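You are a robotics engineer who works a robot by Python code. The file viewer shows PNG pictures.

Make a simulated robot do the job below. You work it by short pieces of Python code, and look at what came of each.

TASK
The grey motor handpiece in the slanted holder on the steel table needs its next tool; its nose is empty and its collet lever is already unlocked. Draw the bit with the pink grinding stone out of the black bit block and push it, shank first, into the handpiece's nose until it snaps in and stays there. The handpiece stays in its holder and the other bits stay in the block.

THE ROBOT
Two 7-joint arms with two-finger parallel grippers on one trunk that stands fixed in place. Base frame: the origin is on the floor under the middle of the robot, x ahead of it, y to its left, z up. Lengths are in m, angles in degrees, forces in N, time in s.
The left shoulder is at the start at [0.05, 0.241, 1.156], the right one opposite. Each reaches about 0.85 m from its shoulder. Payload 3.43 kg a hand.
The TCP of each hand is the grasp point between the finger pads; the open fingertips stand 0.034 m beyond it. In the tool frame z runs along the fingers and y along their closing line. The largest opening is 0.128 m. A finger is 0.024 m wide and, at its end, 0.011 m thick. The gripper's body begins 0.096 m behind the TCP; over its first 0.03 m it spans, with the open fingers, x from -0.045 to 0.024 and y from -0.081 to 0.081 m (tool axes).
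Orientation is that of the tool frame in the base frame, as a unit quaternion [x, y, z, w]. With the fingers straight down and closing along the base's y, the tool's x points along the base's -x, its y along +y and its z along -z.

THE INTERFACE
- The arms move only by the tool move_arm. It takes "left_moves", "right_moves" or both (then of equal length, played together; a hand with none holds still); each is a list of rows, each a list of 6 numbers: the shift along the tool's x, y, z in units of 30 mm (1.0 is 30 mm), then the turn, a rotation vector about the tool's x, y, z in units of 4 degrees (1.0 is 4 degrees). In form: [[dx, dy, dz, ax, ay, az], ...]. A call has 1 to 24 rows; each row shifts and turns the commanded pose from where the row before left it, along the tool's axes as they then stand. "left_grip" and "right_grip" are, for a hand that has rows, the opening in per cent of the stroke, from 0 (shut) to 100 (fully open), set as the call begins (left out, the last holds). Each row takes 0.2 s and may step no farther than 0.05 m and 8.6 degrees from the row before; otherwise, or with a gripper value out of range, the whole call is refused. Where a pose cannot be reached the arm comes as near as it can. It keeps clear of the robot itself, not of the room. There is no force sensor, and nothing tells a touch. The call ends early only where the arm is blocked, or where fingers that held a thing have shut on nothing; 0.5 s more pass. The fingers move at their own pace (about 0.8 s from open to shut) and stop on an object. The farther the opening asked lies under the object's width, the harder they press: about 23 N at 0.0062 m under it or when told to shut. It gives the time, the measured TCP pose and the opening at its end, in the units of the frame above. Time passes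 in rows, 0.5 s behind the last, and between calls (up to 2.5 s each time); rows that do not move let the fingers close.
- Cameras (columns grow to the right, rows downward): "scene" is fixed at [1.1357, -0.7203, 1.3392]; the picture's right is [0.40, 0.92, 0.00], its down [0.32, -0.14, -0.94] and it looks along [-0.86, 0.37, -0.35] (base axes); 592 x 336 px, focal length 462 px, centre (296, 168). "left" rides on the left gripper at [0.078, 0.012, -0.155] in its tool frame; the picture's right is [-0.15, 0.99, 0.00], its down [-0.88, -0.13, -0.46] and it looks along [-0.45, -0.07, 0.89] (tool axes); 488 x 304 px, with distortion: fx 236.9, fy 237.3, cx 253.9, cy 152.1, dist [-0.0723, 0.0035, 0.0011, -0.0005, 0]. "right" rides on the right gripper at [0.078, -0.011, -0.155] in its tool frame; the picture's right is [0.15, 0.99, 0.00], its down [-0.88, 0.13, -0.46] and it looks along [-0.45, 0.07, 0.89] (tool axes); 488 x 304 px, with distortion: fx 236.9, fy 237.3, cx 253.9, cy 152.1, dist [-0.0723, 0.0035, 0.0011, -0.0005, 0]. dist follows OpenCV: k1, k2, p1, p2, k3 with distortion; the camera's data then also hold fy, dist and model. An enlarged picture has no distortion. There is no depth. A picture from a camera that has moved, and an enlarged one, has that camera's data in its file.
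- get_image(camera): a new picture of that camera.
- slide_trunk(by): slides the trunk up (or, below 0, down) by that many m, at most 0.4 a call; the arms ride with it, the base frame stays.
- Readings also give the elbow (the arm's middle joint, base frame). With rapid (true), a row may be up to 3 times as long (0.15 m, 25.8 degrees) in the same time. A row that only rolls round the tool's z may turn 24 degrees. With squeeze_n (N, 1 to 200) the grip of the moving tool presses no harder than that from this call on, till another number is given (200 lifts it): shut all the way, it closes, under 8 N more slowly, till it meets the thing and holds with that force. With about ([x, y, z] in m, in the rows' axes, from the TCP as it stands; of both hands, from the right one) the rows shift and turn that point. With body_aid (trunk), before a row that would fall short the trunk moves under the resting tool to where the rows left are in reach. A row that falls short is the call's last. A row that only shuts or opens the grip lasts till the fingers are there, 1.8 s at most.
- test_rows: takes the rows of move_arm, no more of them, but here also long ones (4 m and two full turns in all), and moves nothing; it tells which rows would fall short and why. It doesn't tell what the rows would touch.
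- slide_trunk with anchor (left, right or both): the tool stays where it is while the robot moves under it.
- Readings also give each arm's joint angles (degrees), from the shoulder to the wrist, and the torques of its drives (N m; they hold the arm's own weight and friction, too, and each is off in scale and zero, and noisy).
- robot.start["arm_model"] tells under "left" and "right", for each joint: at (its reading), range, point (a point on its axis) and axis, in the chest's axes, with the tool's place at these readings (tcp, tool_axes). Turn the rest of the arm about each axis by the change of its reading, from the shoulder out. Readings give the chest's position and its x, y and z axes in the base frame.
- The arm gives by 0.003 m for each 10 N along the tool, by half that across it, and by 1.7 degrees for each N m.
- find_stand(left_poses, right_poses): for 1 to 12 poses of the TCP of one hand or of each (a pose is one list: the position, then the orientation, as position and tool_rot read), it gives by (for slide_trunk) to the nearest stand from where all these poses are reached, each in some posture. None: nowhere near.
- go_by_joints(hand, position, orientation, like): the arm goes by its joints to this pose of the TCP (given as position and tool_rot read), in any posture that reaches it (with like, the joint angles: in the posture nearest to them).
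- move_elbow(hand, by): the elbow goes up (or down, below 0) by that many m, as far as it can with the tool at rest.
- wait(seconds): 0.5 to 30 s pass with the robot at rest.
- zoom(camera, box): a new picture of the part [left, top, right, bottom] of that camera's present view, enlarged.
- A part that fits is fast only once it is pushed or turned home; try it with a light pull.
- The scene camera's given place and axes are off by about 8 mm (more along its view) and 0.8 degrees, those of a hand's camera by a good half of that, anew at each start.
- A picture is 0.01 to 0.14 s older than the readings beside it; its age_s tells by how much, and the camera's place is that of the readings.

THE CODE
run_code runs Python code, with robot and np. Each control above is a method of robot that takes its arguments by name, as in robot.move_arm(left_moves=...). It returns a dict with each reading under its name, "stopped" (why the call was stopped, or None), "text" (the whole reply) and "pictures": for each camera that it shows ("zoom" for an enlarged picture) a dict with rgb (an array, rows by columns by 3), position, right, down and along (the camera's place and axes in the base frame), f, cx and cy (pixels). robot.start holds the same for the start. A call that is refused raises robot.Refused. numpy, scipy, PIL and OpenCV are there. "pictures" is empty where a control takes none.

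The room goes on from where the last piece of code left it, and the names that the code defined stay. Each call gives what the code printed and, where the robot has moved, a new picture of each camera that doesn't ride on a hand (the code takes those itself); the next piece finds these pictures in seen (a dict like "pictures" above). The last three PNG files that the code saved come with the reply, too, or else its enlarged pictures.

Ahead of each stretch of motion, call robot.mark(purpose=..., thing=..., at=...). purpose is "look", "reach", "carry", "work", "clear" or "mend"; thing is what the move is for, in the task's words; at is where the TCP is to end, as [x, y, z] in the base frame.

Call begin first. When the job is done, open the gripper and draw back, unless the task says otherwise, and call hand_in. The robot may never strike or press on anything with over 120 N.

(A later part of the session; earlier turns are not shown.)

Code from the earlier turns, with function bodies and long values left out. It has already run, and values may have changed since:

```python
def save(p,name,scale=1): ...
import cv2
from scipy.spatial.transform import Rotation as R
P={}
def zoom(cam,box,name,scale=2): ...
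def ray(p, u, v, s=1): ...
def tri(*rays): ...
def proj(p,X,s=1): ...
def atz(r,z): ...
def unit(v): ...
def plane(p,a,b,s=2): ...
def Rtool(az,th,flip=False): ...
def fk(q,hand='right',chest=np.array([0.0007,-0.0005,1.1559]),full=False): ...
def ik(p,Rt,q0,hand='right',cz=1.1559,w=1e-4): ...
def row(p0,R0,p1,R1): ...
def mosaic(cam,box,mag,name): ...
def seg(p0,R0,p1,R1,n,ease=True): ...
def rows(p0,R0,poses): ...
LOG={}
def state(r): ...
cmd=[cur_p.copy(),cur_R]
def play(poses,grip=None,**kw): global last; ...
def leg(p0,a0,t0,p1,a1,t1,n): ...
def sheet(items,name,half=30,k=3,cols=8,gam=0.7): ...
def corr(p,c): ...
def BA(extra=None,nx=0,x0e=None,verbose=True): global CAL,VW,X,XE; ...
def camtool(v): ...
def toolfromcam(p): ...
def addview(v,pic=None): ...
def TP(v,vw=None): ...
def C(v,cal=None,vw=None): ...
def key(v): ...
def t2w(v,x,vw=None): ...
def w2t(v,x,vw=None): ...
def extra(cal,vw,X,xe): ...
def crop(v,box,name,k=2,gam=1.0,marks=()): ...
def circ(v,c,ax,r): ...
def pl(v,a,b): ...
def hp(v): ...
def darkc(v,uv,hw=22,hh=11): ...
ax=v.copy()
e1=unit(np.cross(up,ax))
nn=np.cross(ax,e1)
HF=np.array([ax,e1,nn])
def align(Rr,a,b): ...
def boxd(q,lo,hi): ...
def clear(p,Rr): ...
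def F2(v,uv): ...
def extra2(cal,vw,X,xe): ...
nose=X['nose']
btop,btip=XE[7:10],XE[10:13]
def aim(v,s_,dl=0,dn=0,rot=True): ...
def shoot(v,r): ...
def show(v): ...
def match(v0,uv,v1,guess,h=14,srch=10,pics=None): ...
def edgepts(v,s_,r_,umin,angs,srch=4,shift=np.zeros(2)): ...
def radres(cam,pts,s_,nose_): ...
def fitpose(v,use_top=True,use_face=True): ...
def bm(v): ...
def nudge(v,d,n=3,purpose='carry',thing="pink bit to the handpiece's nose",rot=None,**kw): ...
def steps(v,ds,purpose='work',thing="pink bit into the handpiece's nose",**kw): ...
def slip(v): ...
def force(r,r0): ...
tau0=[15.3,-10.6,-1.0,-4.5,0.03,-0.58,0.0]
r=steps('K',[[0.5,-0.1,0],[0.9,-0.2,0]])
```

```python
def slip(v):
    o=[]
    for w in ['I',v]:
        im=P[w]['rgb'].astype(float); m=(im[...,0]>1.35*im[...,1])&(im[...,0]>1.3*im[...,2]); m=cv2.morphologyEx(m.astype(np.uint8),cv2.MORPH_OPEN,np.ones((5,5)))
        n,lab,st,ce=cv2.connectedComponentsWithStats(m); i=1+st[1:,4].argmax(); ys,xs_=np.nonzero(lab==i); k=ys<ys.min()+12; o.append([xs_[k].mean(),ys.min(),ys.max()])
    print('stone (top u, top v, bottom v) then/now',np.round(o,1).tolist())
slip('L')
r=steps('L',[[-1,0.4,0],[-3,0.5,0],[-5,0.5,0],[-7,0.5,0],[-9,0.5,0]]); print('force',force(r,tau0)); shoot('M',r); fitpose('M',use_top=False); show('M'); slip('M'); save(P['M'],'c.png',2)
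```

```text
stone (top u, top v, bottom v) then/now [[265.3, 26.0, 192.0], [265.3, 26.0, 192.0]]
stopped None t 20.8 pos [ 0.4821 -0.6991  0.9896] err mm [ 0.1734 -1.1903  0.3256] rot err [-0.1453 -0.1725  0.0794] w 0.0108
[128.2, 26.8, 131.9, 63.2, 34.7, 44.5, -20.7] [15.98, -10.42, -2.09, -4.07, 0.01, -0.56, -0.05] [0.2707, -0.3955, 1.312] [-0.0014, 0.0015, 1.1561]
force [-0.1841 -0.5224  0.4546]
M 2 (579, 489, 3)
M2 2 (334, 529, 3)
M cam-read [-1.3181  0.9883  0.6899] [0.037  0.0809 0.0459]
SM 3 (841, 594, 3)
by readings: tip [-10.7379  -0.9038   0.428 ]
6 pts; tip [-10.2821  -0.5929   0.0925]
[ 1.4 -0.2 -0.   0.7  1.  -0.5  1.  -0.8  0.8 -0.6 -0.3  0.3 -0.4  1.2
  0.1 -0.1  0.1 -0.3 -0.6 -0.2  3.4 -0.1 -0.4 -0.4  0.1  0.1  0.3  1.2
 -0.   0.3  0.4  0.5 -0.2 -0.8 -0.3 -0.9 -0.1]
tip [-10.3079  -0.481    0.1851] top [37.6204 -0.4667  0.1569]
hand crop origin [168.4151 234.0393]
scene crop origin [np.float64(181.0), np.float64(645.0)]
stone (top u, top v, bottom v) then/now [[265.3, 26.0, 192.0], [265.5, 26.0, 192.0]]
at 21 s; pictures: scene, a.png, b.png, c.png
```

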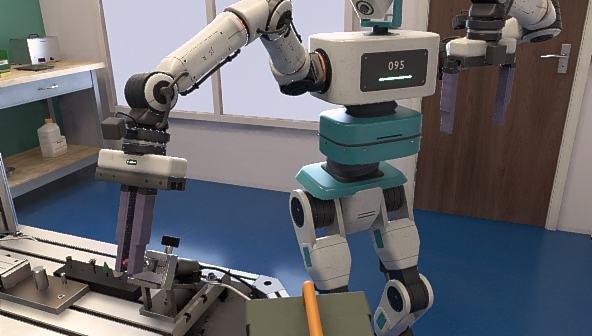

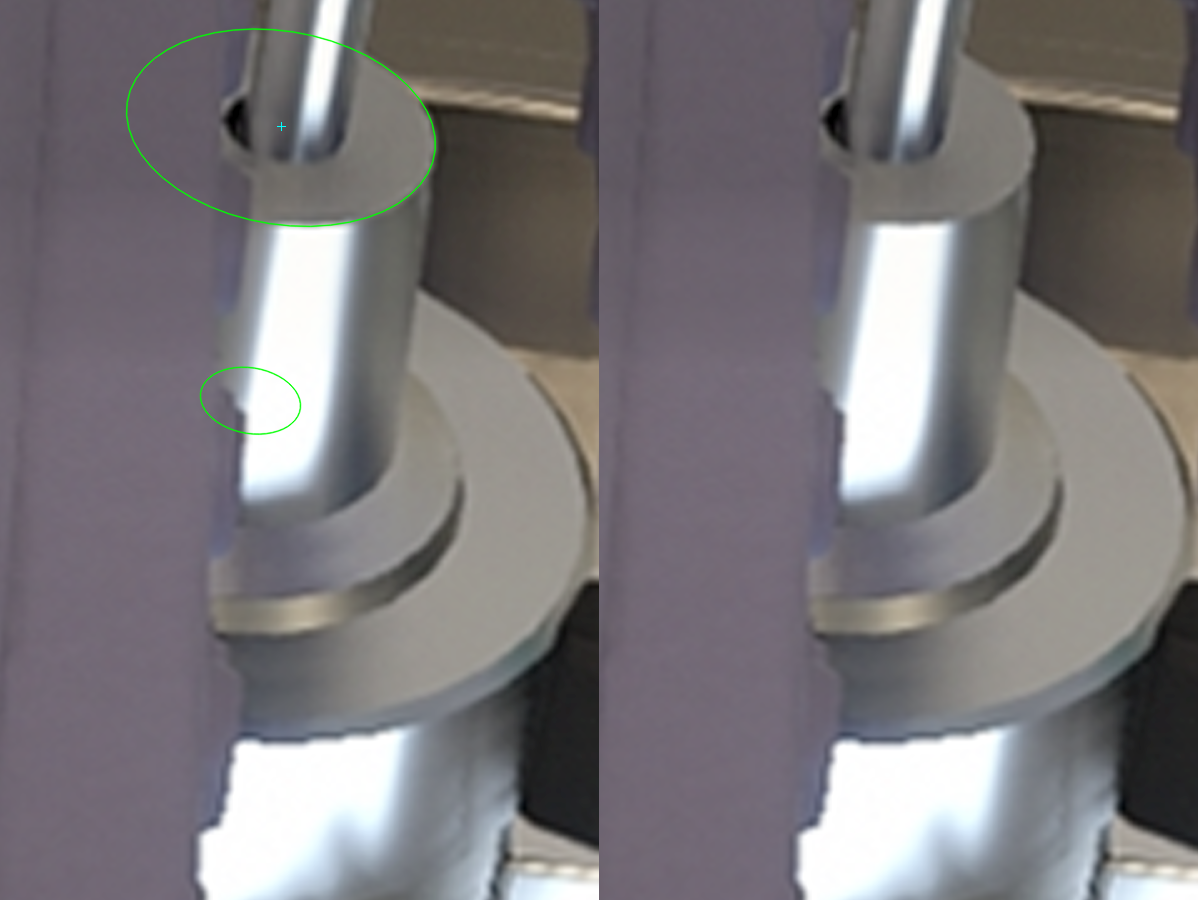

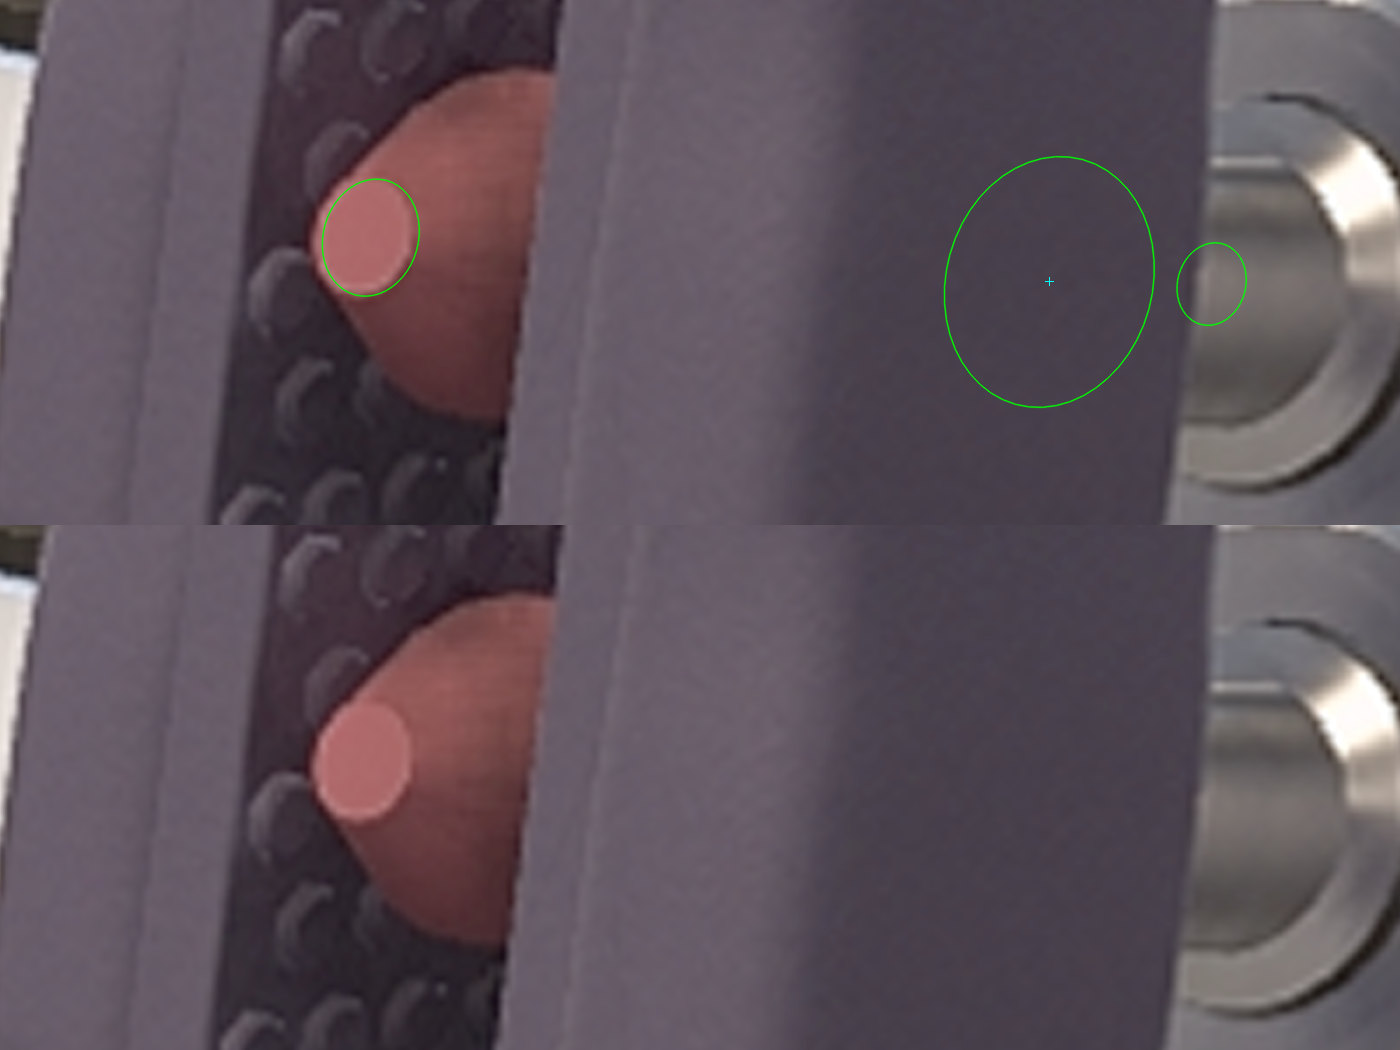

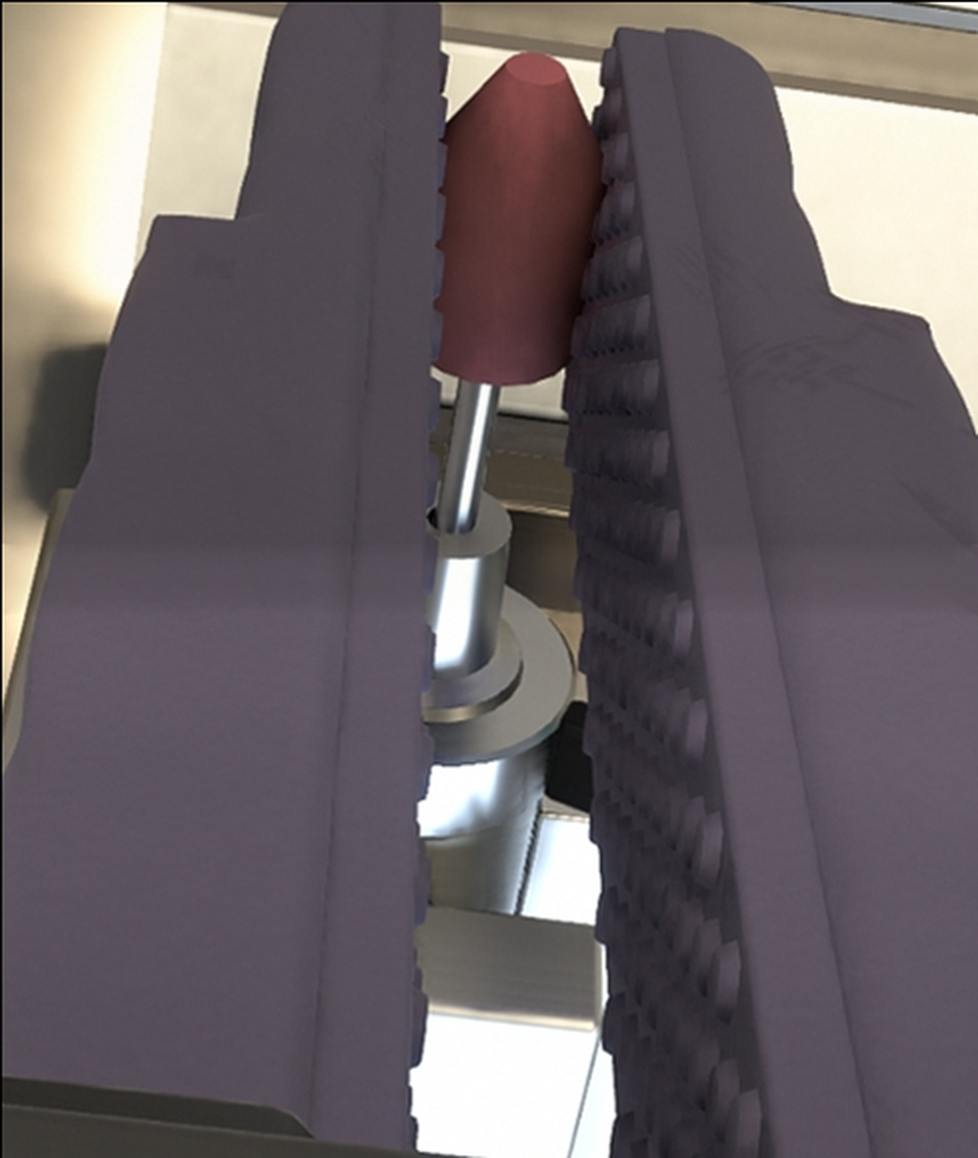

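```python
r=steps('M',[[-1.5,0.25,-0.1],[-3.5,0.35,-0.1],[-5.5,0.35,-0.1],[-7,0.35,-0.1],[-8,0.35,-0.1]]); print('force',force(r,tau0)); shoot('N',r); fitpose('N',use_top=False); slip('N'); crop('N',[130,0,380,450],'c.png',2.5,0.8,bm('N'));
```

```text
stopped None t 22.0 pos [ 0.4798 -0.6975  0.9891] err mm [ 2.1407 -3.7325  3.586 ] rot err [-0.6093 -0.4573  0.0678] w 0.0108
[129.1, 26.1, 132.0, 65.6, 35.1, 42.5, -21.7] [12.04, -7.64, -0.77, -1.82, -0.29, 2.05, -0.01] [0.2689, -0.3922, 1.3175] [-0.001, 0.0012, 1.1561]
force [-8.2749  1.3684  6.5684]
N 2 (579, 489, 3)
N2 2 (334, 529, 3)
N cam-read [-0.9589  2.2301 -0.8023] [0.0446 0.0312 0.1228]
SN 3 (841, 594, 3)
by readings: tip [-13.7829  -0.9348   0.6473]
6 pts; tip [-14.4514  -0.1928  -0.264 ]
[ 1.1  1.1 -2.3  0.9  1.2 -0.9  0.3 -0.8  0.5 -0.2 -0.3  0.1  0.   0.8
 -0.3  0.2  0.3 -0.4 -0.3 -0.9 -0.7 -0.7 -0.2  3.7  3.8 -0.1  0.4  0.3
  0.3 -0.1  0.   0.4  0.1 -1.  -0.7 -0.6 -0.4  0.2]
tip [-14.4632  -0.1353  -0.2169] top [33.463  -0.0434  0.2233]
stone (top u, top v, bottom v) then/now [[265.3, 26.0, 192.0], [265.3, 27.0, 192.0]]
at 22 s; pictures: scene, c.png
```

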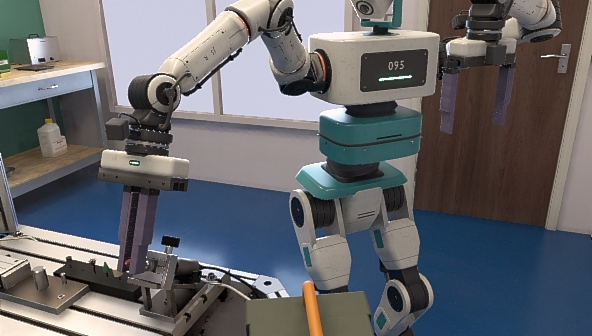

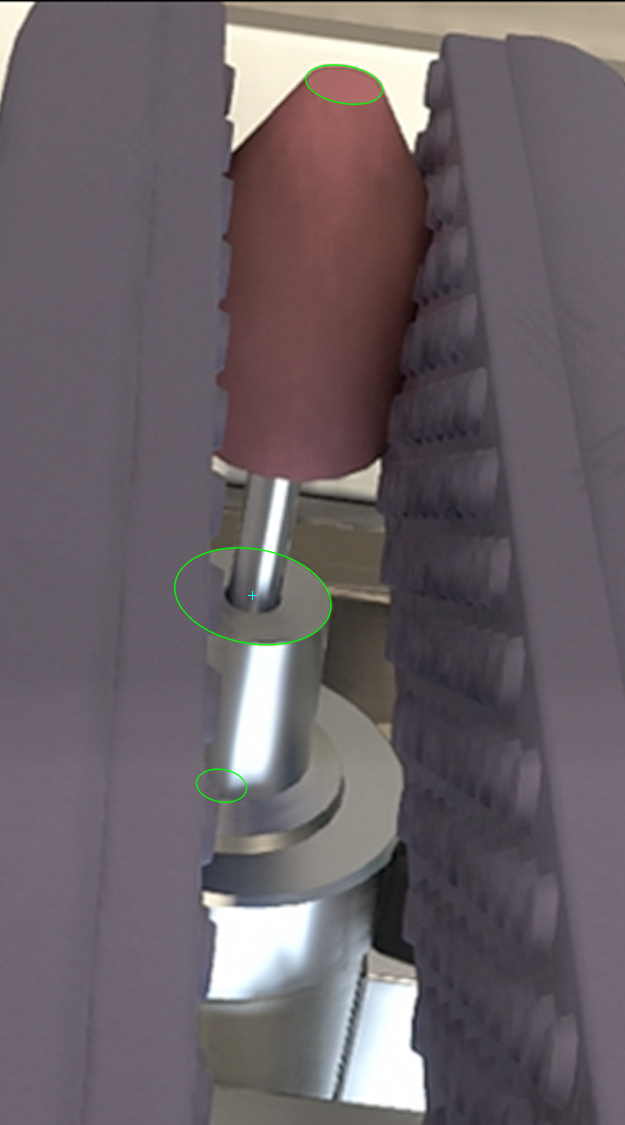

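```python
r=steps('N',[[-1,0,-0.2],[-2,0,-0.4],[-3,0,-0.6]]); print('force',force(r,tau0)); shoot('O',r); fitpose('O',use_top=False); slip('O'); crop('O',[130,0,380,450],'c.png',2.5,0.8,bm('O'));
```

```text
stopped None t 22.7 pos [ 0.4797 -0.6974  0.989 ] err mm [ 1.3877 -3.1144  3.5828] rot err [-0.3312 -0.309   0.1437] w 0.0108
[129.4, 26.0, 132.1, 66.2, 35.2, 41.8, -22.0] [11.08, -8.06, -0.38, -0.2, -0.43, 3.14, -0.05] [0.2711, -0.391, 1.3183] [-0.001, 0.0012, 1.1561]
force [-12.0216   2.0392   8.7483]
O 2 (579, 489, 3)
O2 2 (334, 529, 3)
O cam-read [-1.3253  0.1995 -1.1465] [-0.0834 -0.0216  0.0371]
SO 3 (841, 594, 3)
by readings: tip [-13.4387  -1.8487  -0.0353]
6 pts; tip [-14.3897  -0.27    -0.4283]
[ 1.5  3.  -1.7  1.8  1.  -1.   0.5 -1.4  0.7 -0.1 -0.1  0.4 -0.4  0.4
 -0.2  0.1  0.3 -0.3 -0.2 -0.6  0.1 -0.3 -0.1 -0.2  0.2  0.7  0.8  1.1
  0.  -0.1  0.4 -0.3 -0.9 -0.4 -1.1 -0. ]
tip [-14.416   -0.1721  -0.3443] top [33.5076 -0.0594  0.3144]
stone (top u, top v, bottom v) then/now [[265.3, 26.0, 192.0], [265.3, 26.0, 191.0]]
at 23 s; pictures: scene, c.png
```

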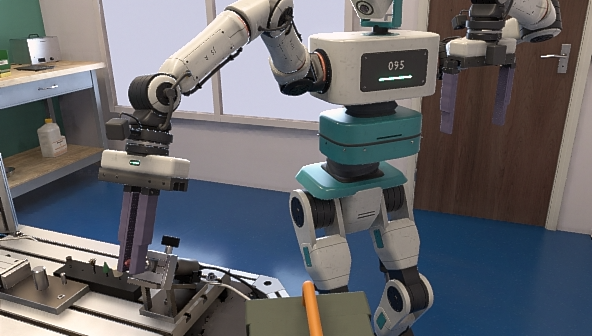

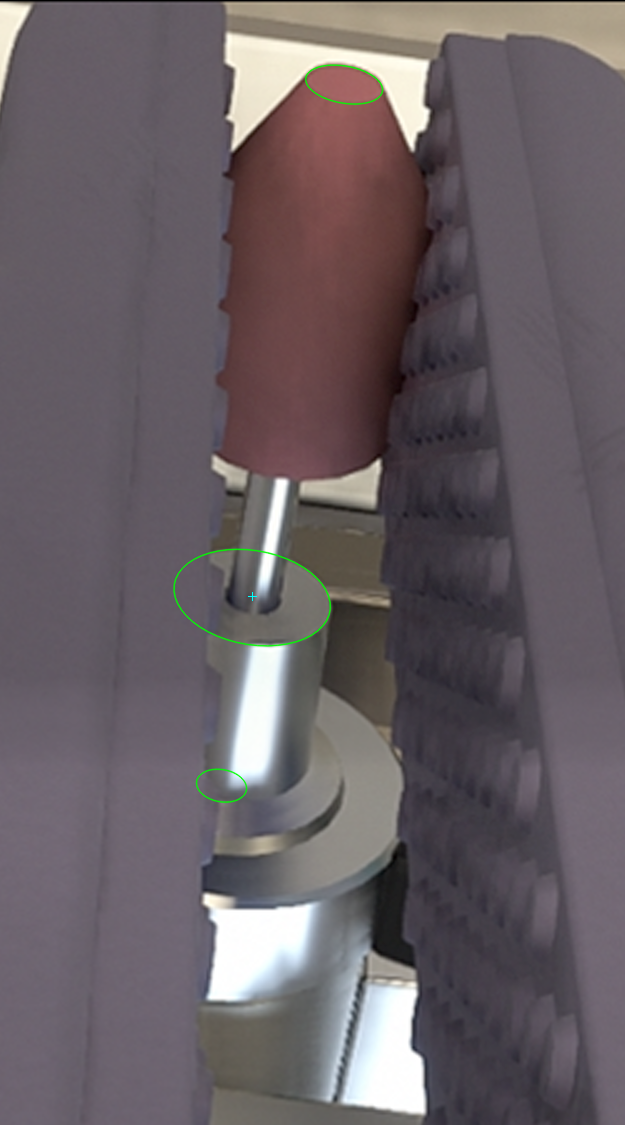

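```python
q=np.array(last['right_joint angles']); J=np.zeros((3,7)); Jw=np.zeros((3,7))
f=lambda q:(lambda a:a[0]+a[1].apply(btip))(fk(q))
for i in range(7):
    d=np.zeros(7);d[i]=0.1; J[:,i]=(f(q+d)-f(q-d))/np.radians(0.2); Jw[:,i]=(fk(q+d)[1]*fk(q-d)[1].inv()).as_rotvec()/np.radians(0.2)
print(np.array(last['right_joint torques'])-tau0)
print('axial -14',J.T@ax*-14); print('e1 +5',J.T@e1*5); print('n +5',J.T@nn*5); print('moment e1 1Nm',Jw.T@e1)
for v in 'HIJKLMNO': print(v,(1000*HF@(t2w(v,btip)-nose)).round(2),HF@(TP(v)[1]*TP('I')[1].inv()).as_rotvec(degrees=True))
show('O')
print(match('SG',(500,690),'SO',(410,690),25,6),match('SG',(600,600),'SO',(510,600),25,6))
```

```text
[-4.22  2.54  0.62  4.3  -0.46  3.72 -0.05]
axial -14 [-4.857   3.3772  1.2331  6.7243 -0.8901  3.298   0.0015]
e1 +5 [ 0.7223 -1.8763  2.5481 -0.5365  0.9382  0.4927  0.1706]
n +5 [ 1.3543 -0.8868 -0.4526 -0.3699 -0.0912  0.3448  0.0004]
moment e1 1Nm [-0.7097  0.4472  0.1782  0.9194 -0.2488  0.9268  0.0019]
H [ 2.49 -2.09 -1.4 ] [-0.0278 -0.0598  0.0264]
I [ 1.02 -0.49 -0.35] [0. 0. 0.]
J [-0.06  0.77  0.21] [-0.0575 -0.2551  0.0751]
K [-0.05  0.78  0.21] [ 0.0327 -0.2325  0.0176]
L [-2.29 -0.53  0.06] [ 0.0476  0.0776 -0.0277]
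M [-10.31  -0.48   0.19] [0.0504 0.0333 0.0224]
N [-14.46  -0.14  -0.22] [-0.0485 -0.5267  0.1149]
O [-14.42  -0.17  -0.34] [-0.0005 -0.7878  0.14  ]
hand crop origin [168.4151 234.0393]
scene crop origin [np.float64(181.0), np.float64(645.0)]
((410.0, 690.1666666666666), 0.914) ((510.0, 600.0), 0.985)
at 23 s; pictures: a.png, b.png
```

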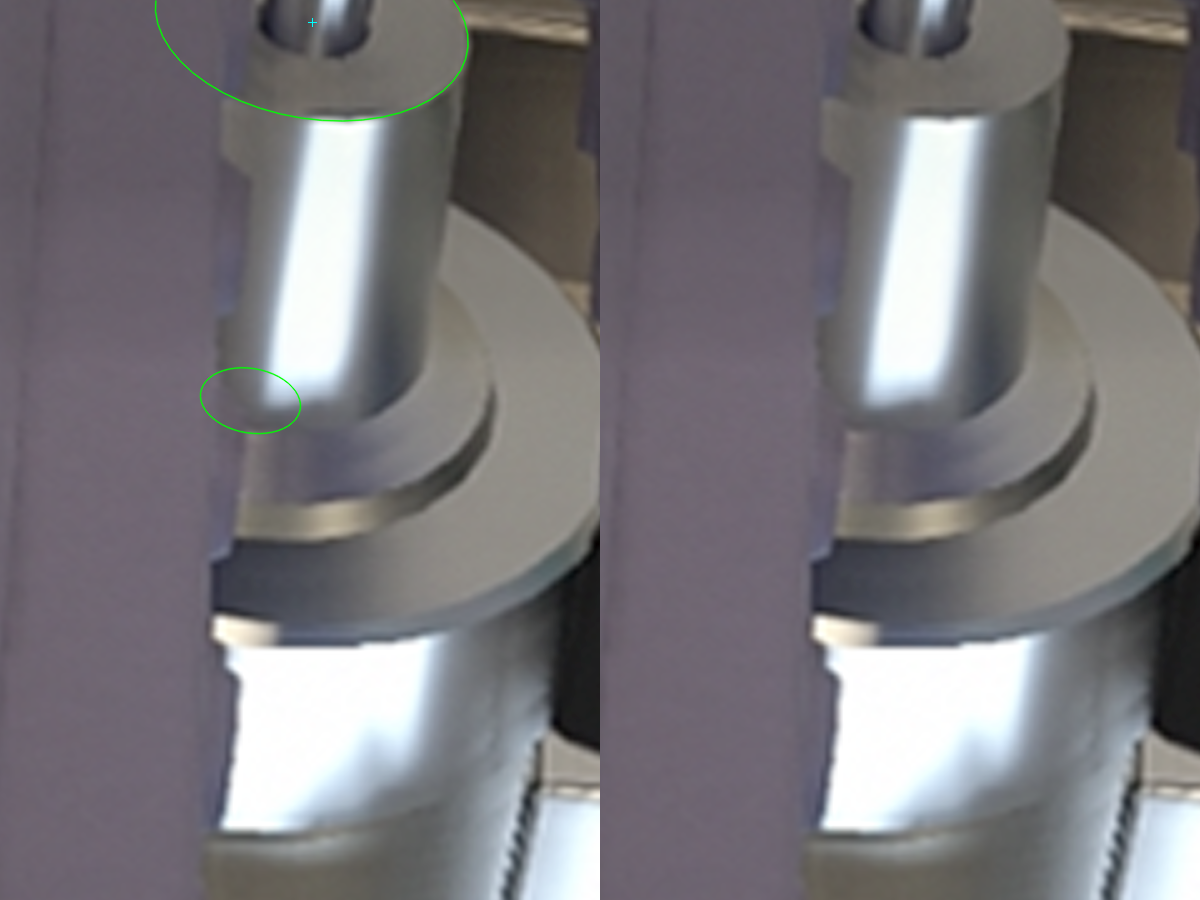

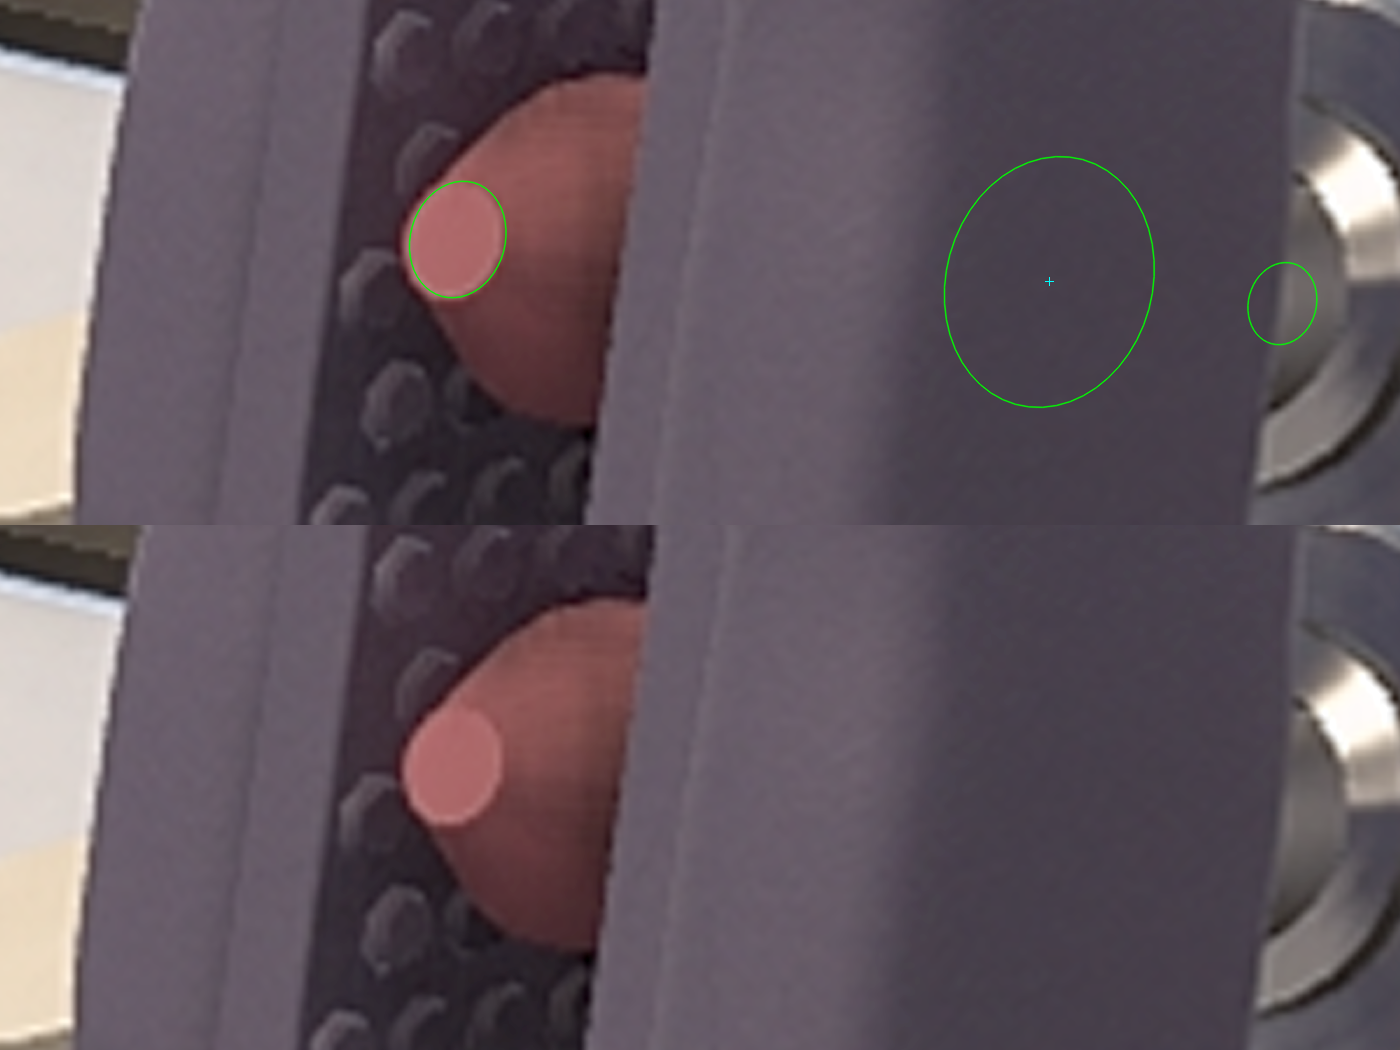

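```python
def press(v,d,deg,n,purpose='work',thing="pink bit into the handpiece's nose",**kw):
    t,Rr=TP(v); cmd[0],cmd[1]=t,Rr; ps=[]; c=nose+ax*0.0
    for k in np.arange(1,n+1)/n:
        Q=R.from_rotvec(e1*np.radians(deg)*k); ps.append((c+Q.apply(t-c)+k*HF.T@np.array(d)/1000,Q*Rr))
    robot.mark(purpose=purpose,thing=thing,at=[float(x) for x in ps[-1][0]])
    return play(ps,**kw)
r=press('O',[-5,0,-0.3],0.7,4); print('force',force(r,tau0)); shoot('P',r); fitpose('P',use_top=False); slip('P'); crop('P',[130,0,380,450],'c.png',2.5,0.8,bm('P'));
```

```text
stopped None t 23.8 pos [ 0.4792 -0.6955  0.9855] err mm [ 2.01   -2.276   1.0073] rot err [-0.6804 -0.5936  0.2003] w 0.0109
[129.6, 25.7, 132.0, 67.0, 35.2, 41.5, -22.2] [8.82, -5.26, -0.9, 1.57, -1.22, 4.92, 0.0] [0.2717, -0.3897, 1.3191] [-0.0009, 0.001, 1.1561]
force [-17.8162   0.7954  15.6602]
P 2 (579, 489, 3)
P2 2 (334, 529, 3)
P cam-read [-2.1632  0.7681  1.3073] [-0.0627  0.181   0.045 ]
SP 3 (841, 594, 3)
by readings: tip [-16.5358  -1.0417  -0.7171]
6 pts; tip [-16.4801  -0.183   -0.2306]
[ 0.8  1.5  0.9 -1.2  0.4 -1.6 -0.2 -0.6  0.1 -0.5 -0.2  0.5  0.2  1.4
 -1.3  0.6  0.3 -0.5 -0.1 -0.9 -0.5 -0.7 -0.4 -0.3  2.4  0.3  0.4  0.9
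  0.  -0.3  0.2 -0.4 -0.3 -0.7 -0.9  0.2]
tip [-16.4672  -0.2309  -0.2684] top [31.453   0.0367  0.5726]
stone (top u, top v, bottom v) then/now [[265.3, 26.0, 192.0], [268.4, 10.0, 178.0]]
at 24 s; pictures: scene, c.png
```

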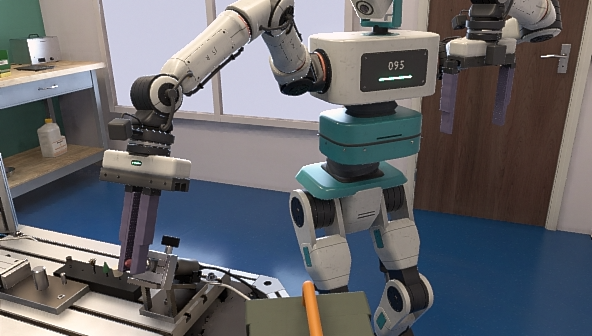

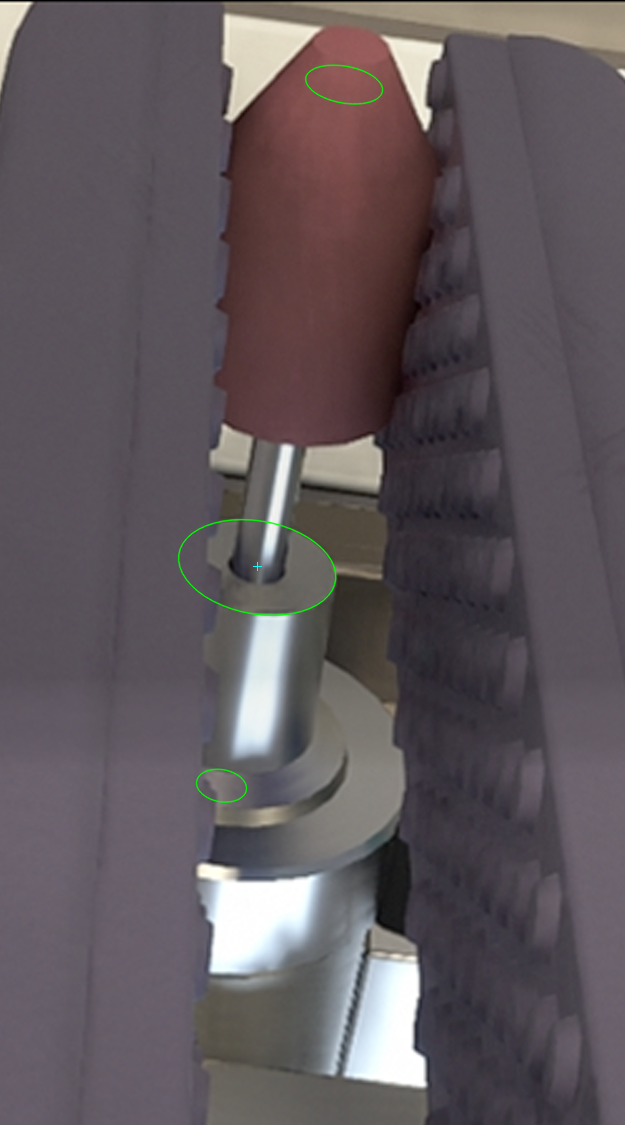

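```python
def stonetop(v):
    uv,sc=match('SG',proj(C('SG'),t2w('G',btop)),'S'+v,proj(C('S'+v),nose+ax*0.0335),10,16)
    x,e=tri((nose,ax),ray(C('S'+v),*uv)); print(v,'stone top px',np.round(uv,2),sc,'depth mm',round(47.93-1000*(x-nose)@ax,2),e)
for v in 'NOP': stonetop(v)
r=press('P',[11.8,0,0.8],-0.7,6,thing='light pull on the pink bit'); print('force',force(r,tau0)); shoot('Q',r); fitpose('Q',use_top=False); slip('Q'); stonetop('Q'); crop('Q',[130,0,380,450],'c.png',2.5,0.8,bm('Q'));
```

```text
N stone top px [246.56 679.3 ] 0.987 depth mm 14.5 [0.00014, 0.00014]
O stone top px [246.22 679.3 ] 0.989 depth mm 14.37 [0.00014, 0.00014]
P stone top px [246.56 680.14] 0.976 depth mm 14.54 [4e-05, 4e-05]
stopped None t 25.1 pos [ 0.4796 -0.6959  0.9857] err mm [-5.4306  4.9102 -8.0213] rot err [ 1.5835  1.2403 -0.0648] w 0.0108
[128.4, 26.3, 131.8, 64.4, 34.9, 44.1, -21.1] [16.55, -10.92, -1.84, -5.52, 0.68, -1.51, 0.05] [0.2719, -0.3909, 1.3144] [-0.0017, 0.0016, 1.156]
force [ 3.3298  1.0695 -3.2292]
Q 2 (579, 489, 3)
Q2 2 (334, 529, 3)
Q cam-read [-1.3768  0.2091  1.1224] [0.0393 0.0928 0.1412]
SQ 3 (841, 594, 3)
by readings: tip [-16.0603  -0.8327  -0.3363]
6 pts; tip [-16.4335  -0.0278   0.4575]
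[-0.1  2.   0.9 -0.5 -0.1 -1.  -0.4 -0.3 -0.1 -0.   0.2  0.5 -0.   0.2
 -1.3  0.7  0.3 -0.4 -0.7 -1.1 -0.9 -0.8  1.8  6.6 -0.6 -0.3 -0.1 -0.2
  1.8  0.   0.1 -1.   0.1 -0.3 -0.5]
tip [-16.429   -0.1087   0.3976] top [31.4987 -0.0053  0.1613]
stone (top u, top v, bottom v) then/now [[265.3, 26.0, 192.0], [268.2, 9.0, 176.0]]
Q stone top px [245.06 681.64] 0.967 depth mm 14.05 [0.00015, 0.00015]
at 25 s; pictures: scene, c.png
```

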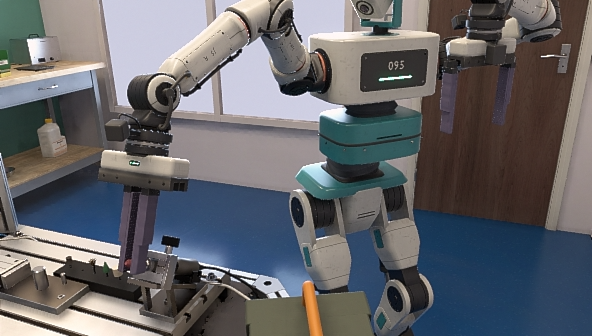

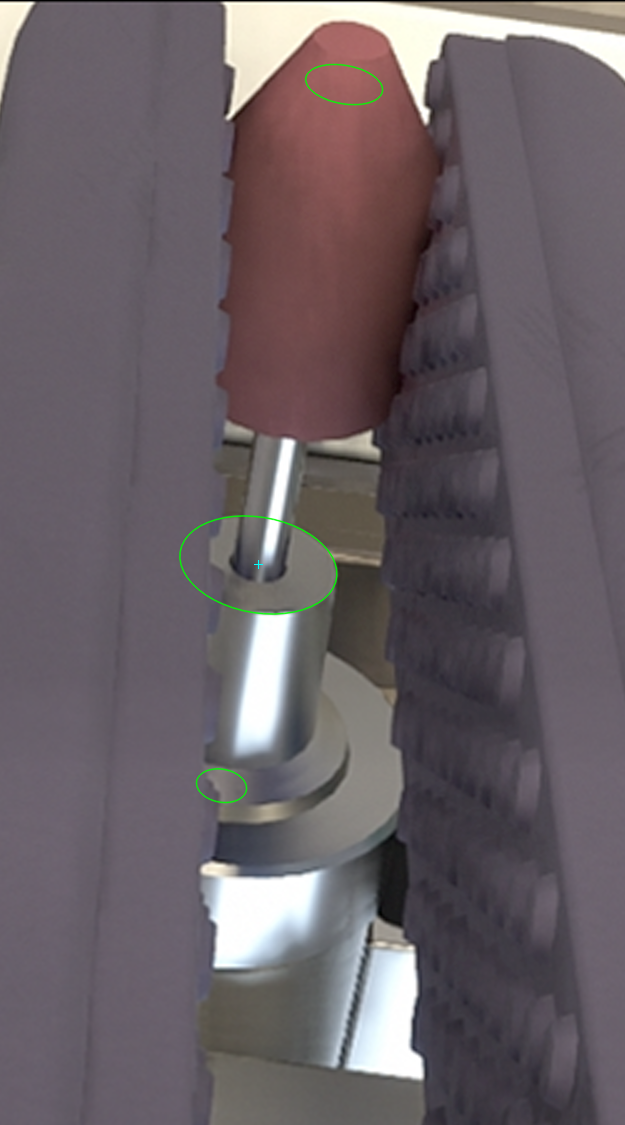

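```python
r=press('Q',[1.1,-0.4,0],0,2,thing='light pull on the pink bit'); print('force',force(r,tau0)); shoot('R',r); fitpose('R',use_top=False); slip('R'); stonetop('R'); crop('R',[130,0,380,450],'c.png',2.5,0.8,bm('R'));
```

```text
stopped None t 25.6 pos [ 0.4796 -0.696   0.9856] err mm [ 0.3431 -0.2919 -1.6941] rot err [ 0.1462 -0.0746  0.0593] w 0.0108
[128.3, 26.4, 131.8, 64.2, 34.9, 44.4, -21.1] [16.29, -10.65, -2.28, -5.36, 0.4, -1.92, -0.02] [0.2719, -0.3909, 1.3144] [-0.0016, 0.0017, 1.1561]
force [ 3.7757 -0.5573 -5.0206]
R 2 (579, 489, 3)
R2 2 (334, 529, 3)
R cam-read [-2.185   1.5782  1.2188] [0.1541 0.1053 0.0971]
SR 3 (841, 594, 3)
by readings: tip [-16.7069  -0.61     0.0561]
6 pts; tip [-16.455   -0.1933   0.4358]
[ 0.7  0.6  0.9 -0.   0.9 -0.8  0.4 -1.   0.4 -0.3 -0.2  0.7 -0.2  0.7
 -0.7  0.3  0.5 -0.5 -0.4 -0.5 -0.5 -0.3  2.5 -0.9 -0.3  0.1  0.4  0.3
  0.4  0.3  0.2  0.8 -0.1 -1.  -0.1 -1.4 -0.5]
tip [-16.4457  -0.1385   0.4711] top [31.4808 -0.0698  0.0579]
stone (top u, top v, bottom v) then/now [[265.3, 26.0, 192.0], [268.1, 9.0, 176.0]]
R stone top px [245.06 681.8 ] 0.964 depth mm 14.06 [0.00017, 0.00017]
at 26 s; pictures: scene, c.png
```

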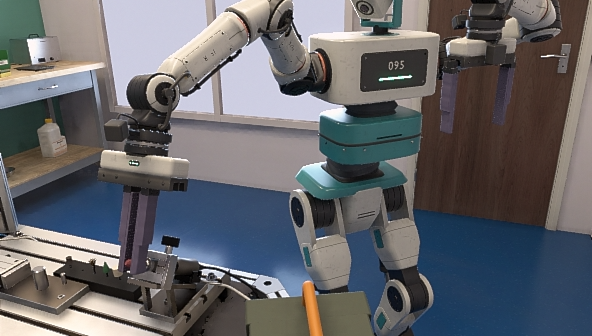

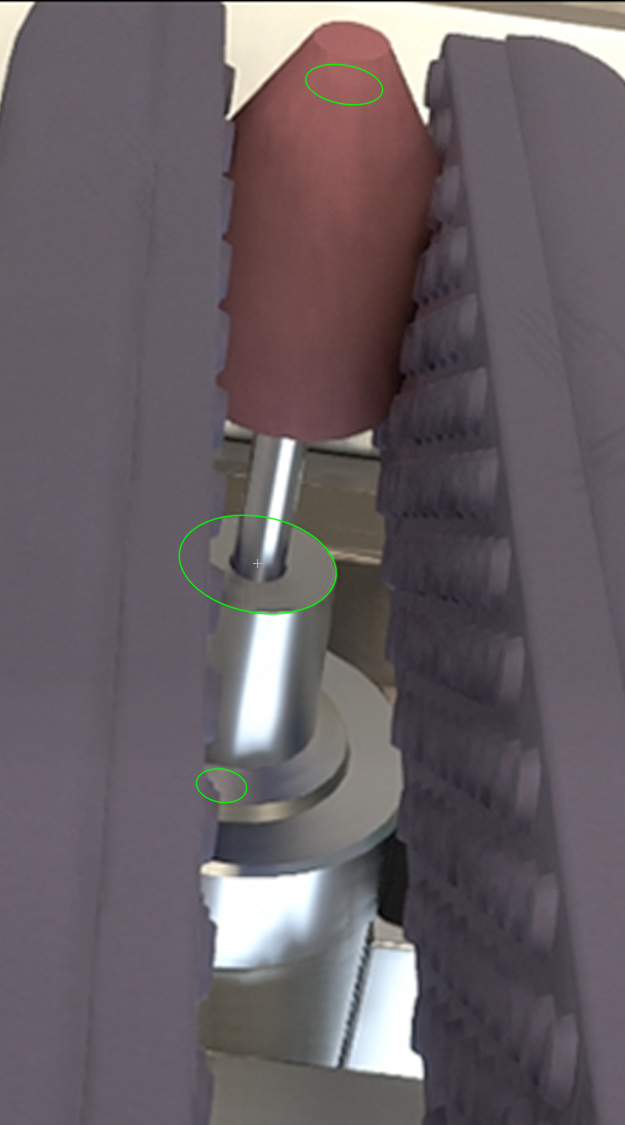

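```python
t,Rr=TP('R'); cmd[0],cmd[1]=t,Rr
t1=t-ax*0.0027; t2=t1-Rr.apply([0,0,0.10])+ax*0.005
print(robot.test_rows(right_moves=rows(t,Rr,[(t1,Rr)]+seg(t1,Rr,t2,Rr,6)))['text'])
robot.mark(purpose='clear',thing='pink bit in the handpiece',at=[float(x) for x in t2])
r=play([(t1,Rr),(t1,Rr)],grip=35)
if r['right_gripper_width']>0.02:
    r=play(seg(t1,Rr,t2,Rr,6),grip=60); LOG['T']=state(r)
    mosaic('scene',[45,225,230,336],6,'ST'); save(P['ST'],'a.png')
    mosaic('right',[175,100,337,201],3,'T'); save(P['T'],'b.png',2); addview('T')
    stonetop('T'); c=proj(C('ST'),nose)
    crop('ST',[c[0]-120,c[1]-70,c[0]+120,c[1]+60],'c.png',5,0.8,[circ('ST',nose+ax*0.0335,ax,0.002),circ('ST',nose,ax,0.0045)])
```

```text
every row is in reach
stopped None t 26.5 pos [ 0.4793 -0.6958  0.985 ] err mm [ 2.034  -2.5041 -0.2141] rot err [-0.6081 -0.4437  0.1806] w 0.0448
[128.7, 26.0, 131.9, 65.5, 35.1, 42.9, -21.5] [16.14, -10.72, -1.94, -3.69, 0.26, -0.67, -0.04] [0.2717, -0.3879, 1.3145] [-0.0015, 0.0015, 1.1561]
stopped None t 28.2 pos [ 0.453  -0.6713  1.0833] err mm [-0.3695 -1.655   2.8147] rot err [-0.6277 -0.3133 -0.056 ] w 0.0768
[140.3, 17.9, 124.2, 71.7, 32.9, 51.0, -21.2] [14.61, -11.53, -1.91, -4.31, 0.2, -0.68, -0.04] [0.2433, -0.3528, 1.3684] [-0.0013, 0.0014, 1.1561]
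ST 6 (667, 1119, 3)
T 1 (312, 495, 3)
T cam-read [-0.8706 -0.9868 -1.1684] [-0.0519 -0.0019  0.0904]
T stone top px [501.08 218.54] 0.627 depth mm 17.73 [0.00145, 0.00145]
at 28 s; pictures: scene, a.png, b.png, c.png
```

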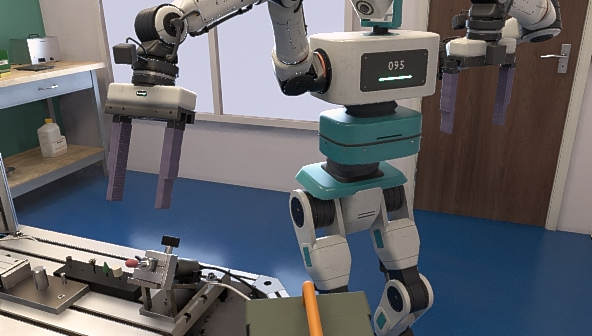

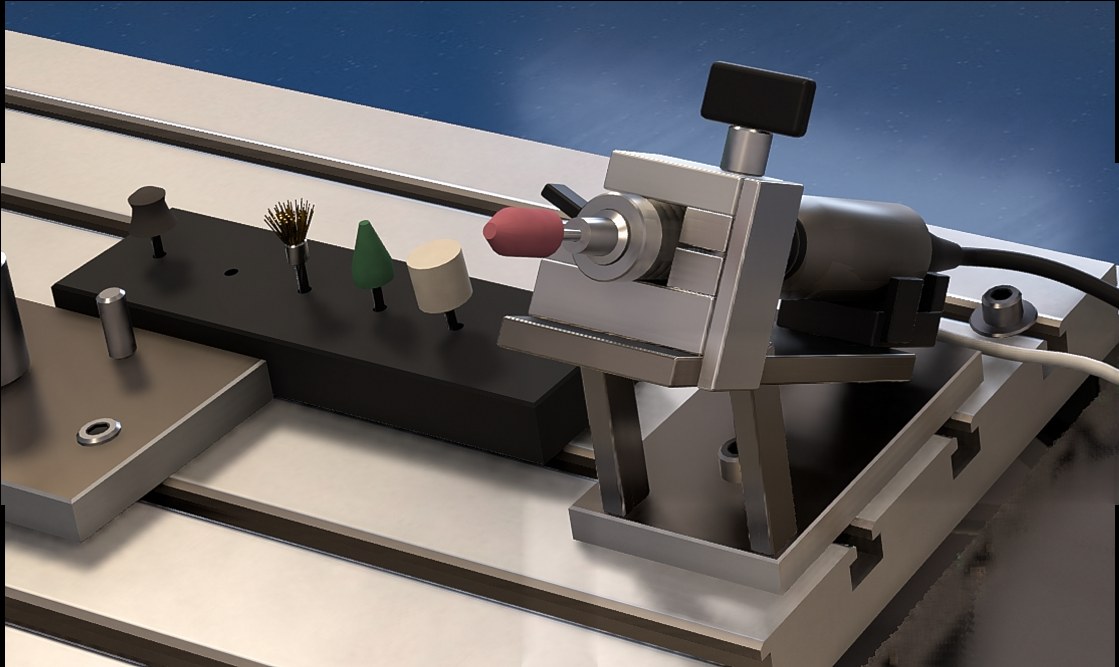

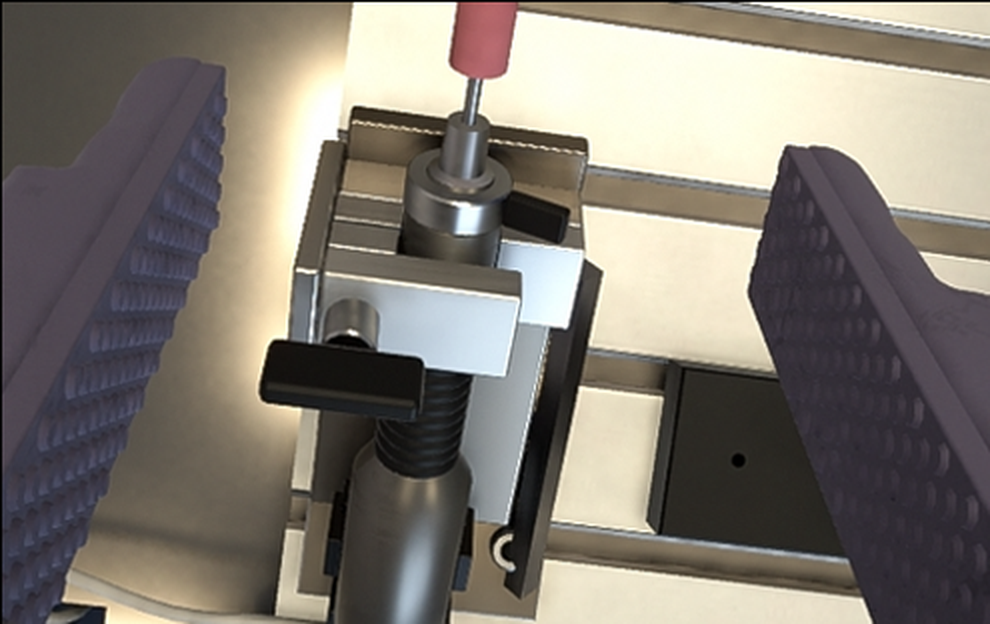

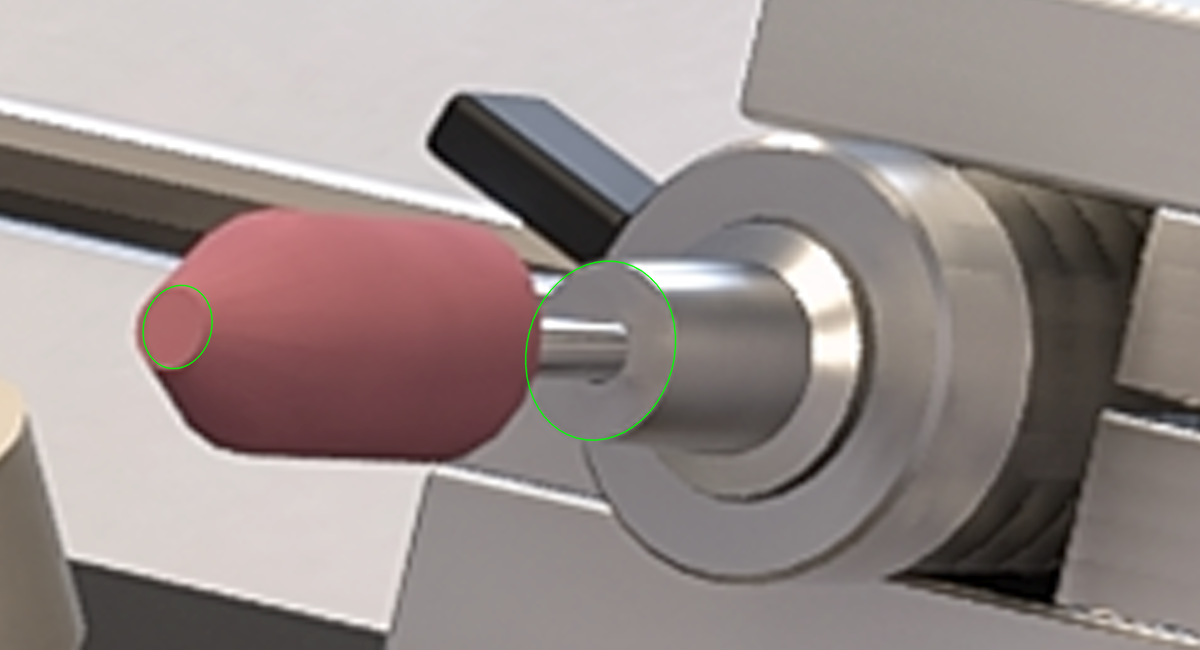

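Request:
hand_in()

```text
Handed in.
```

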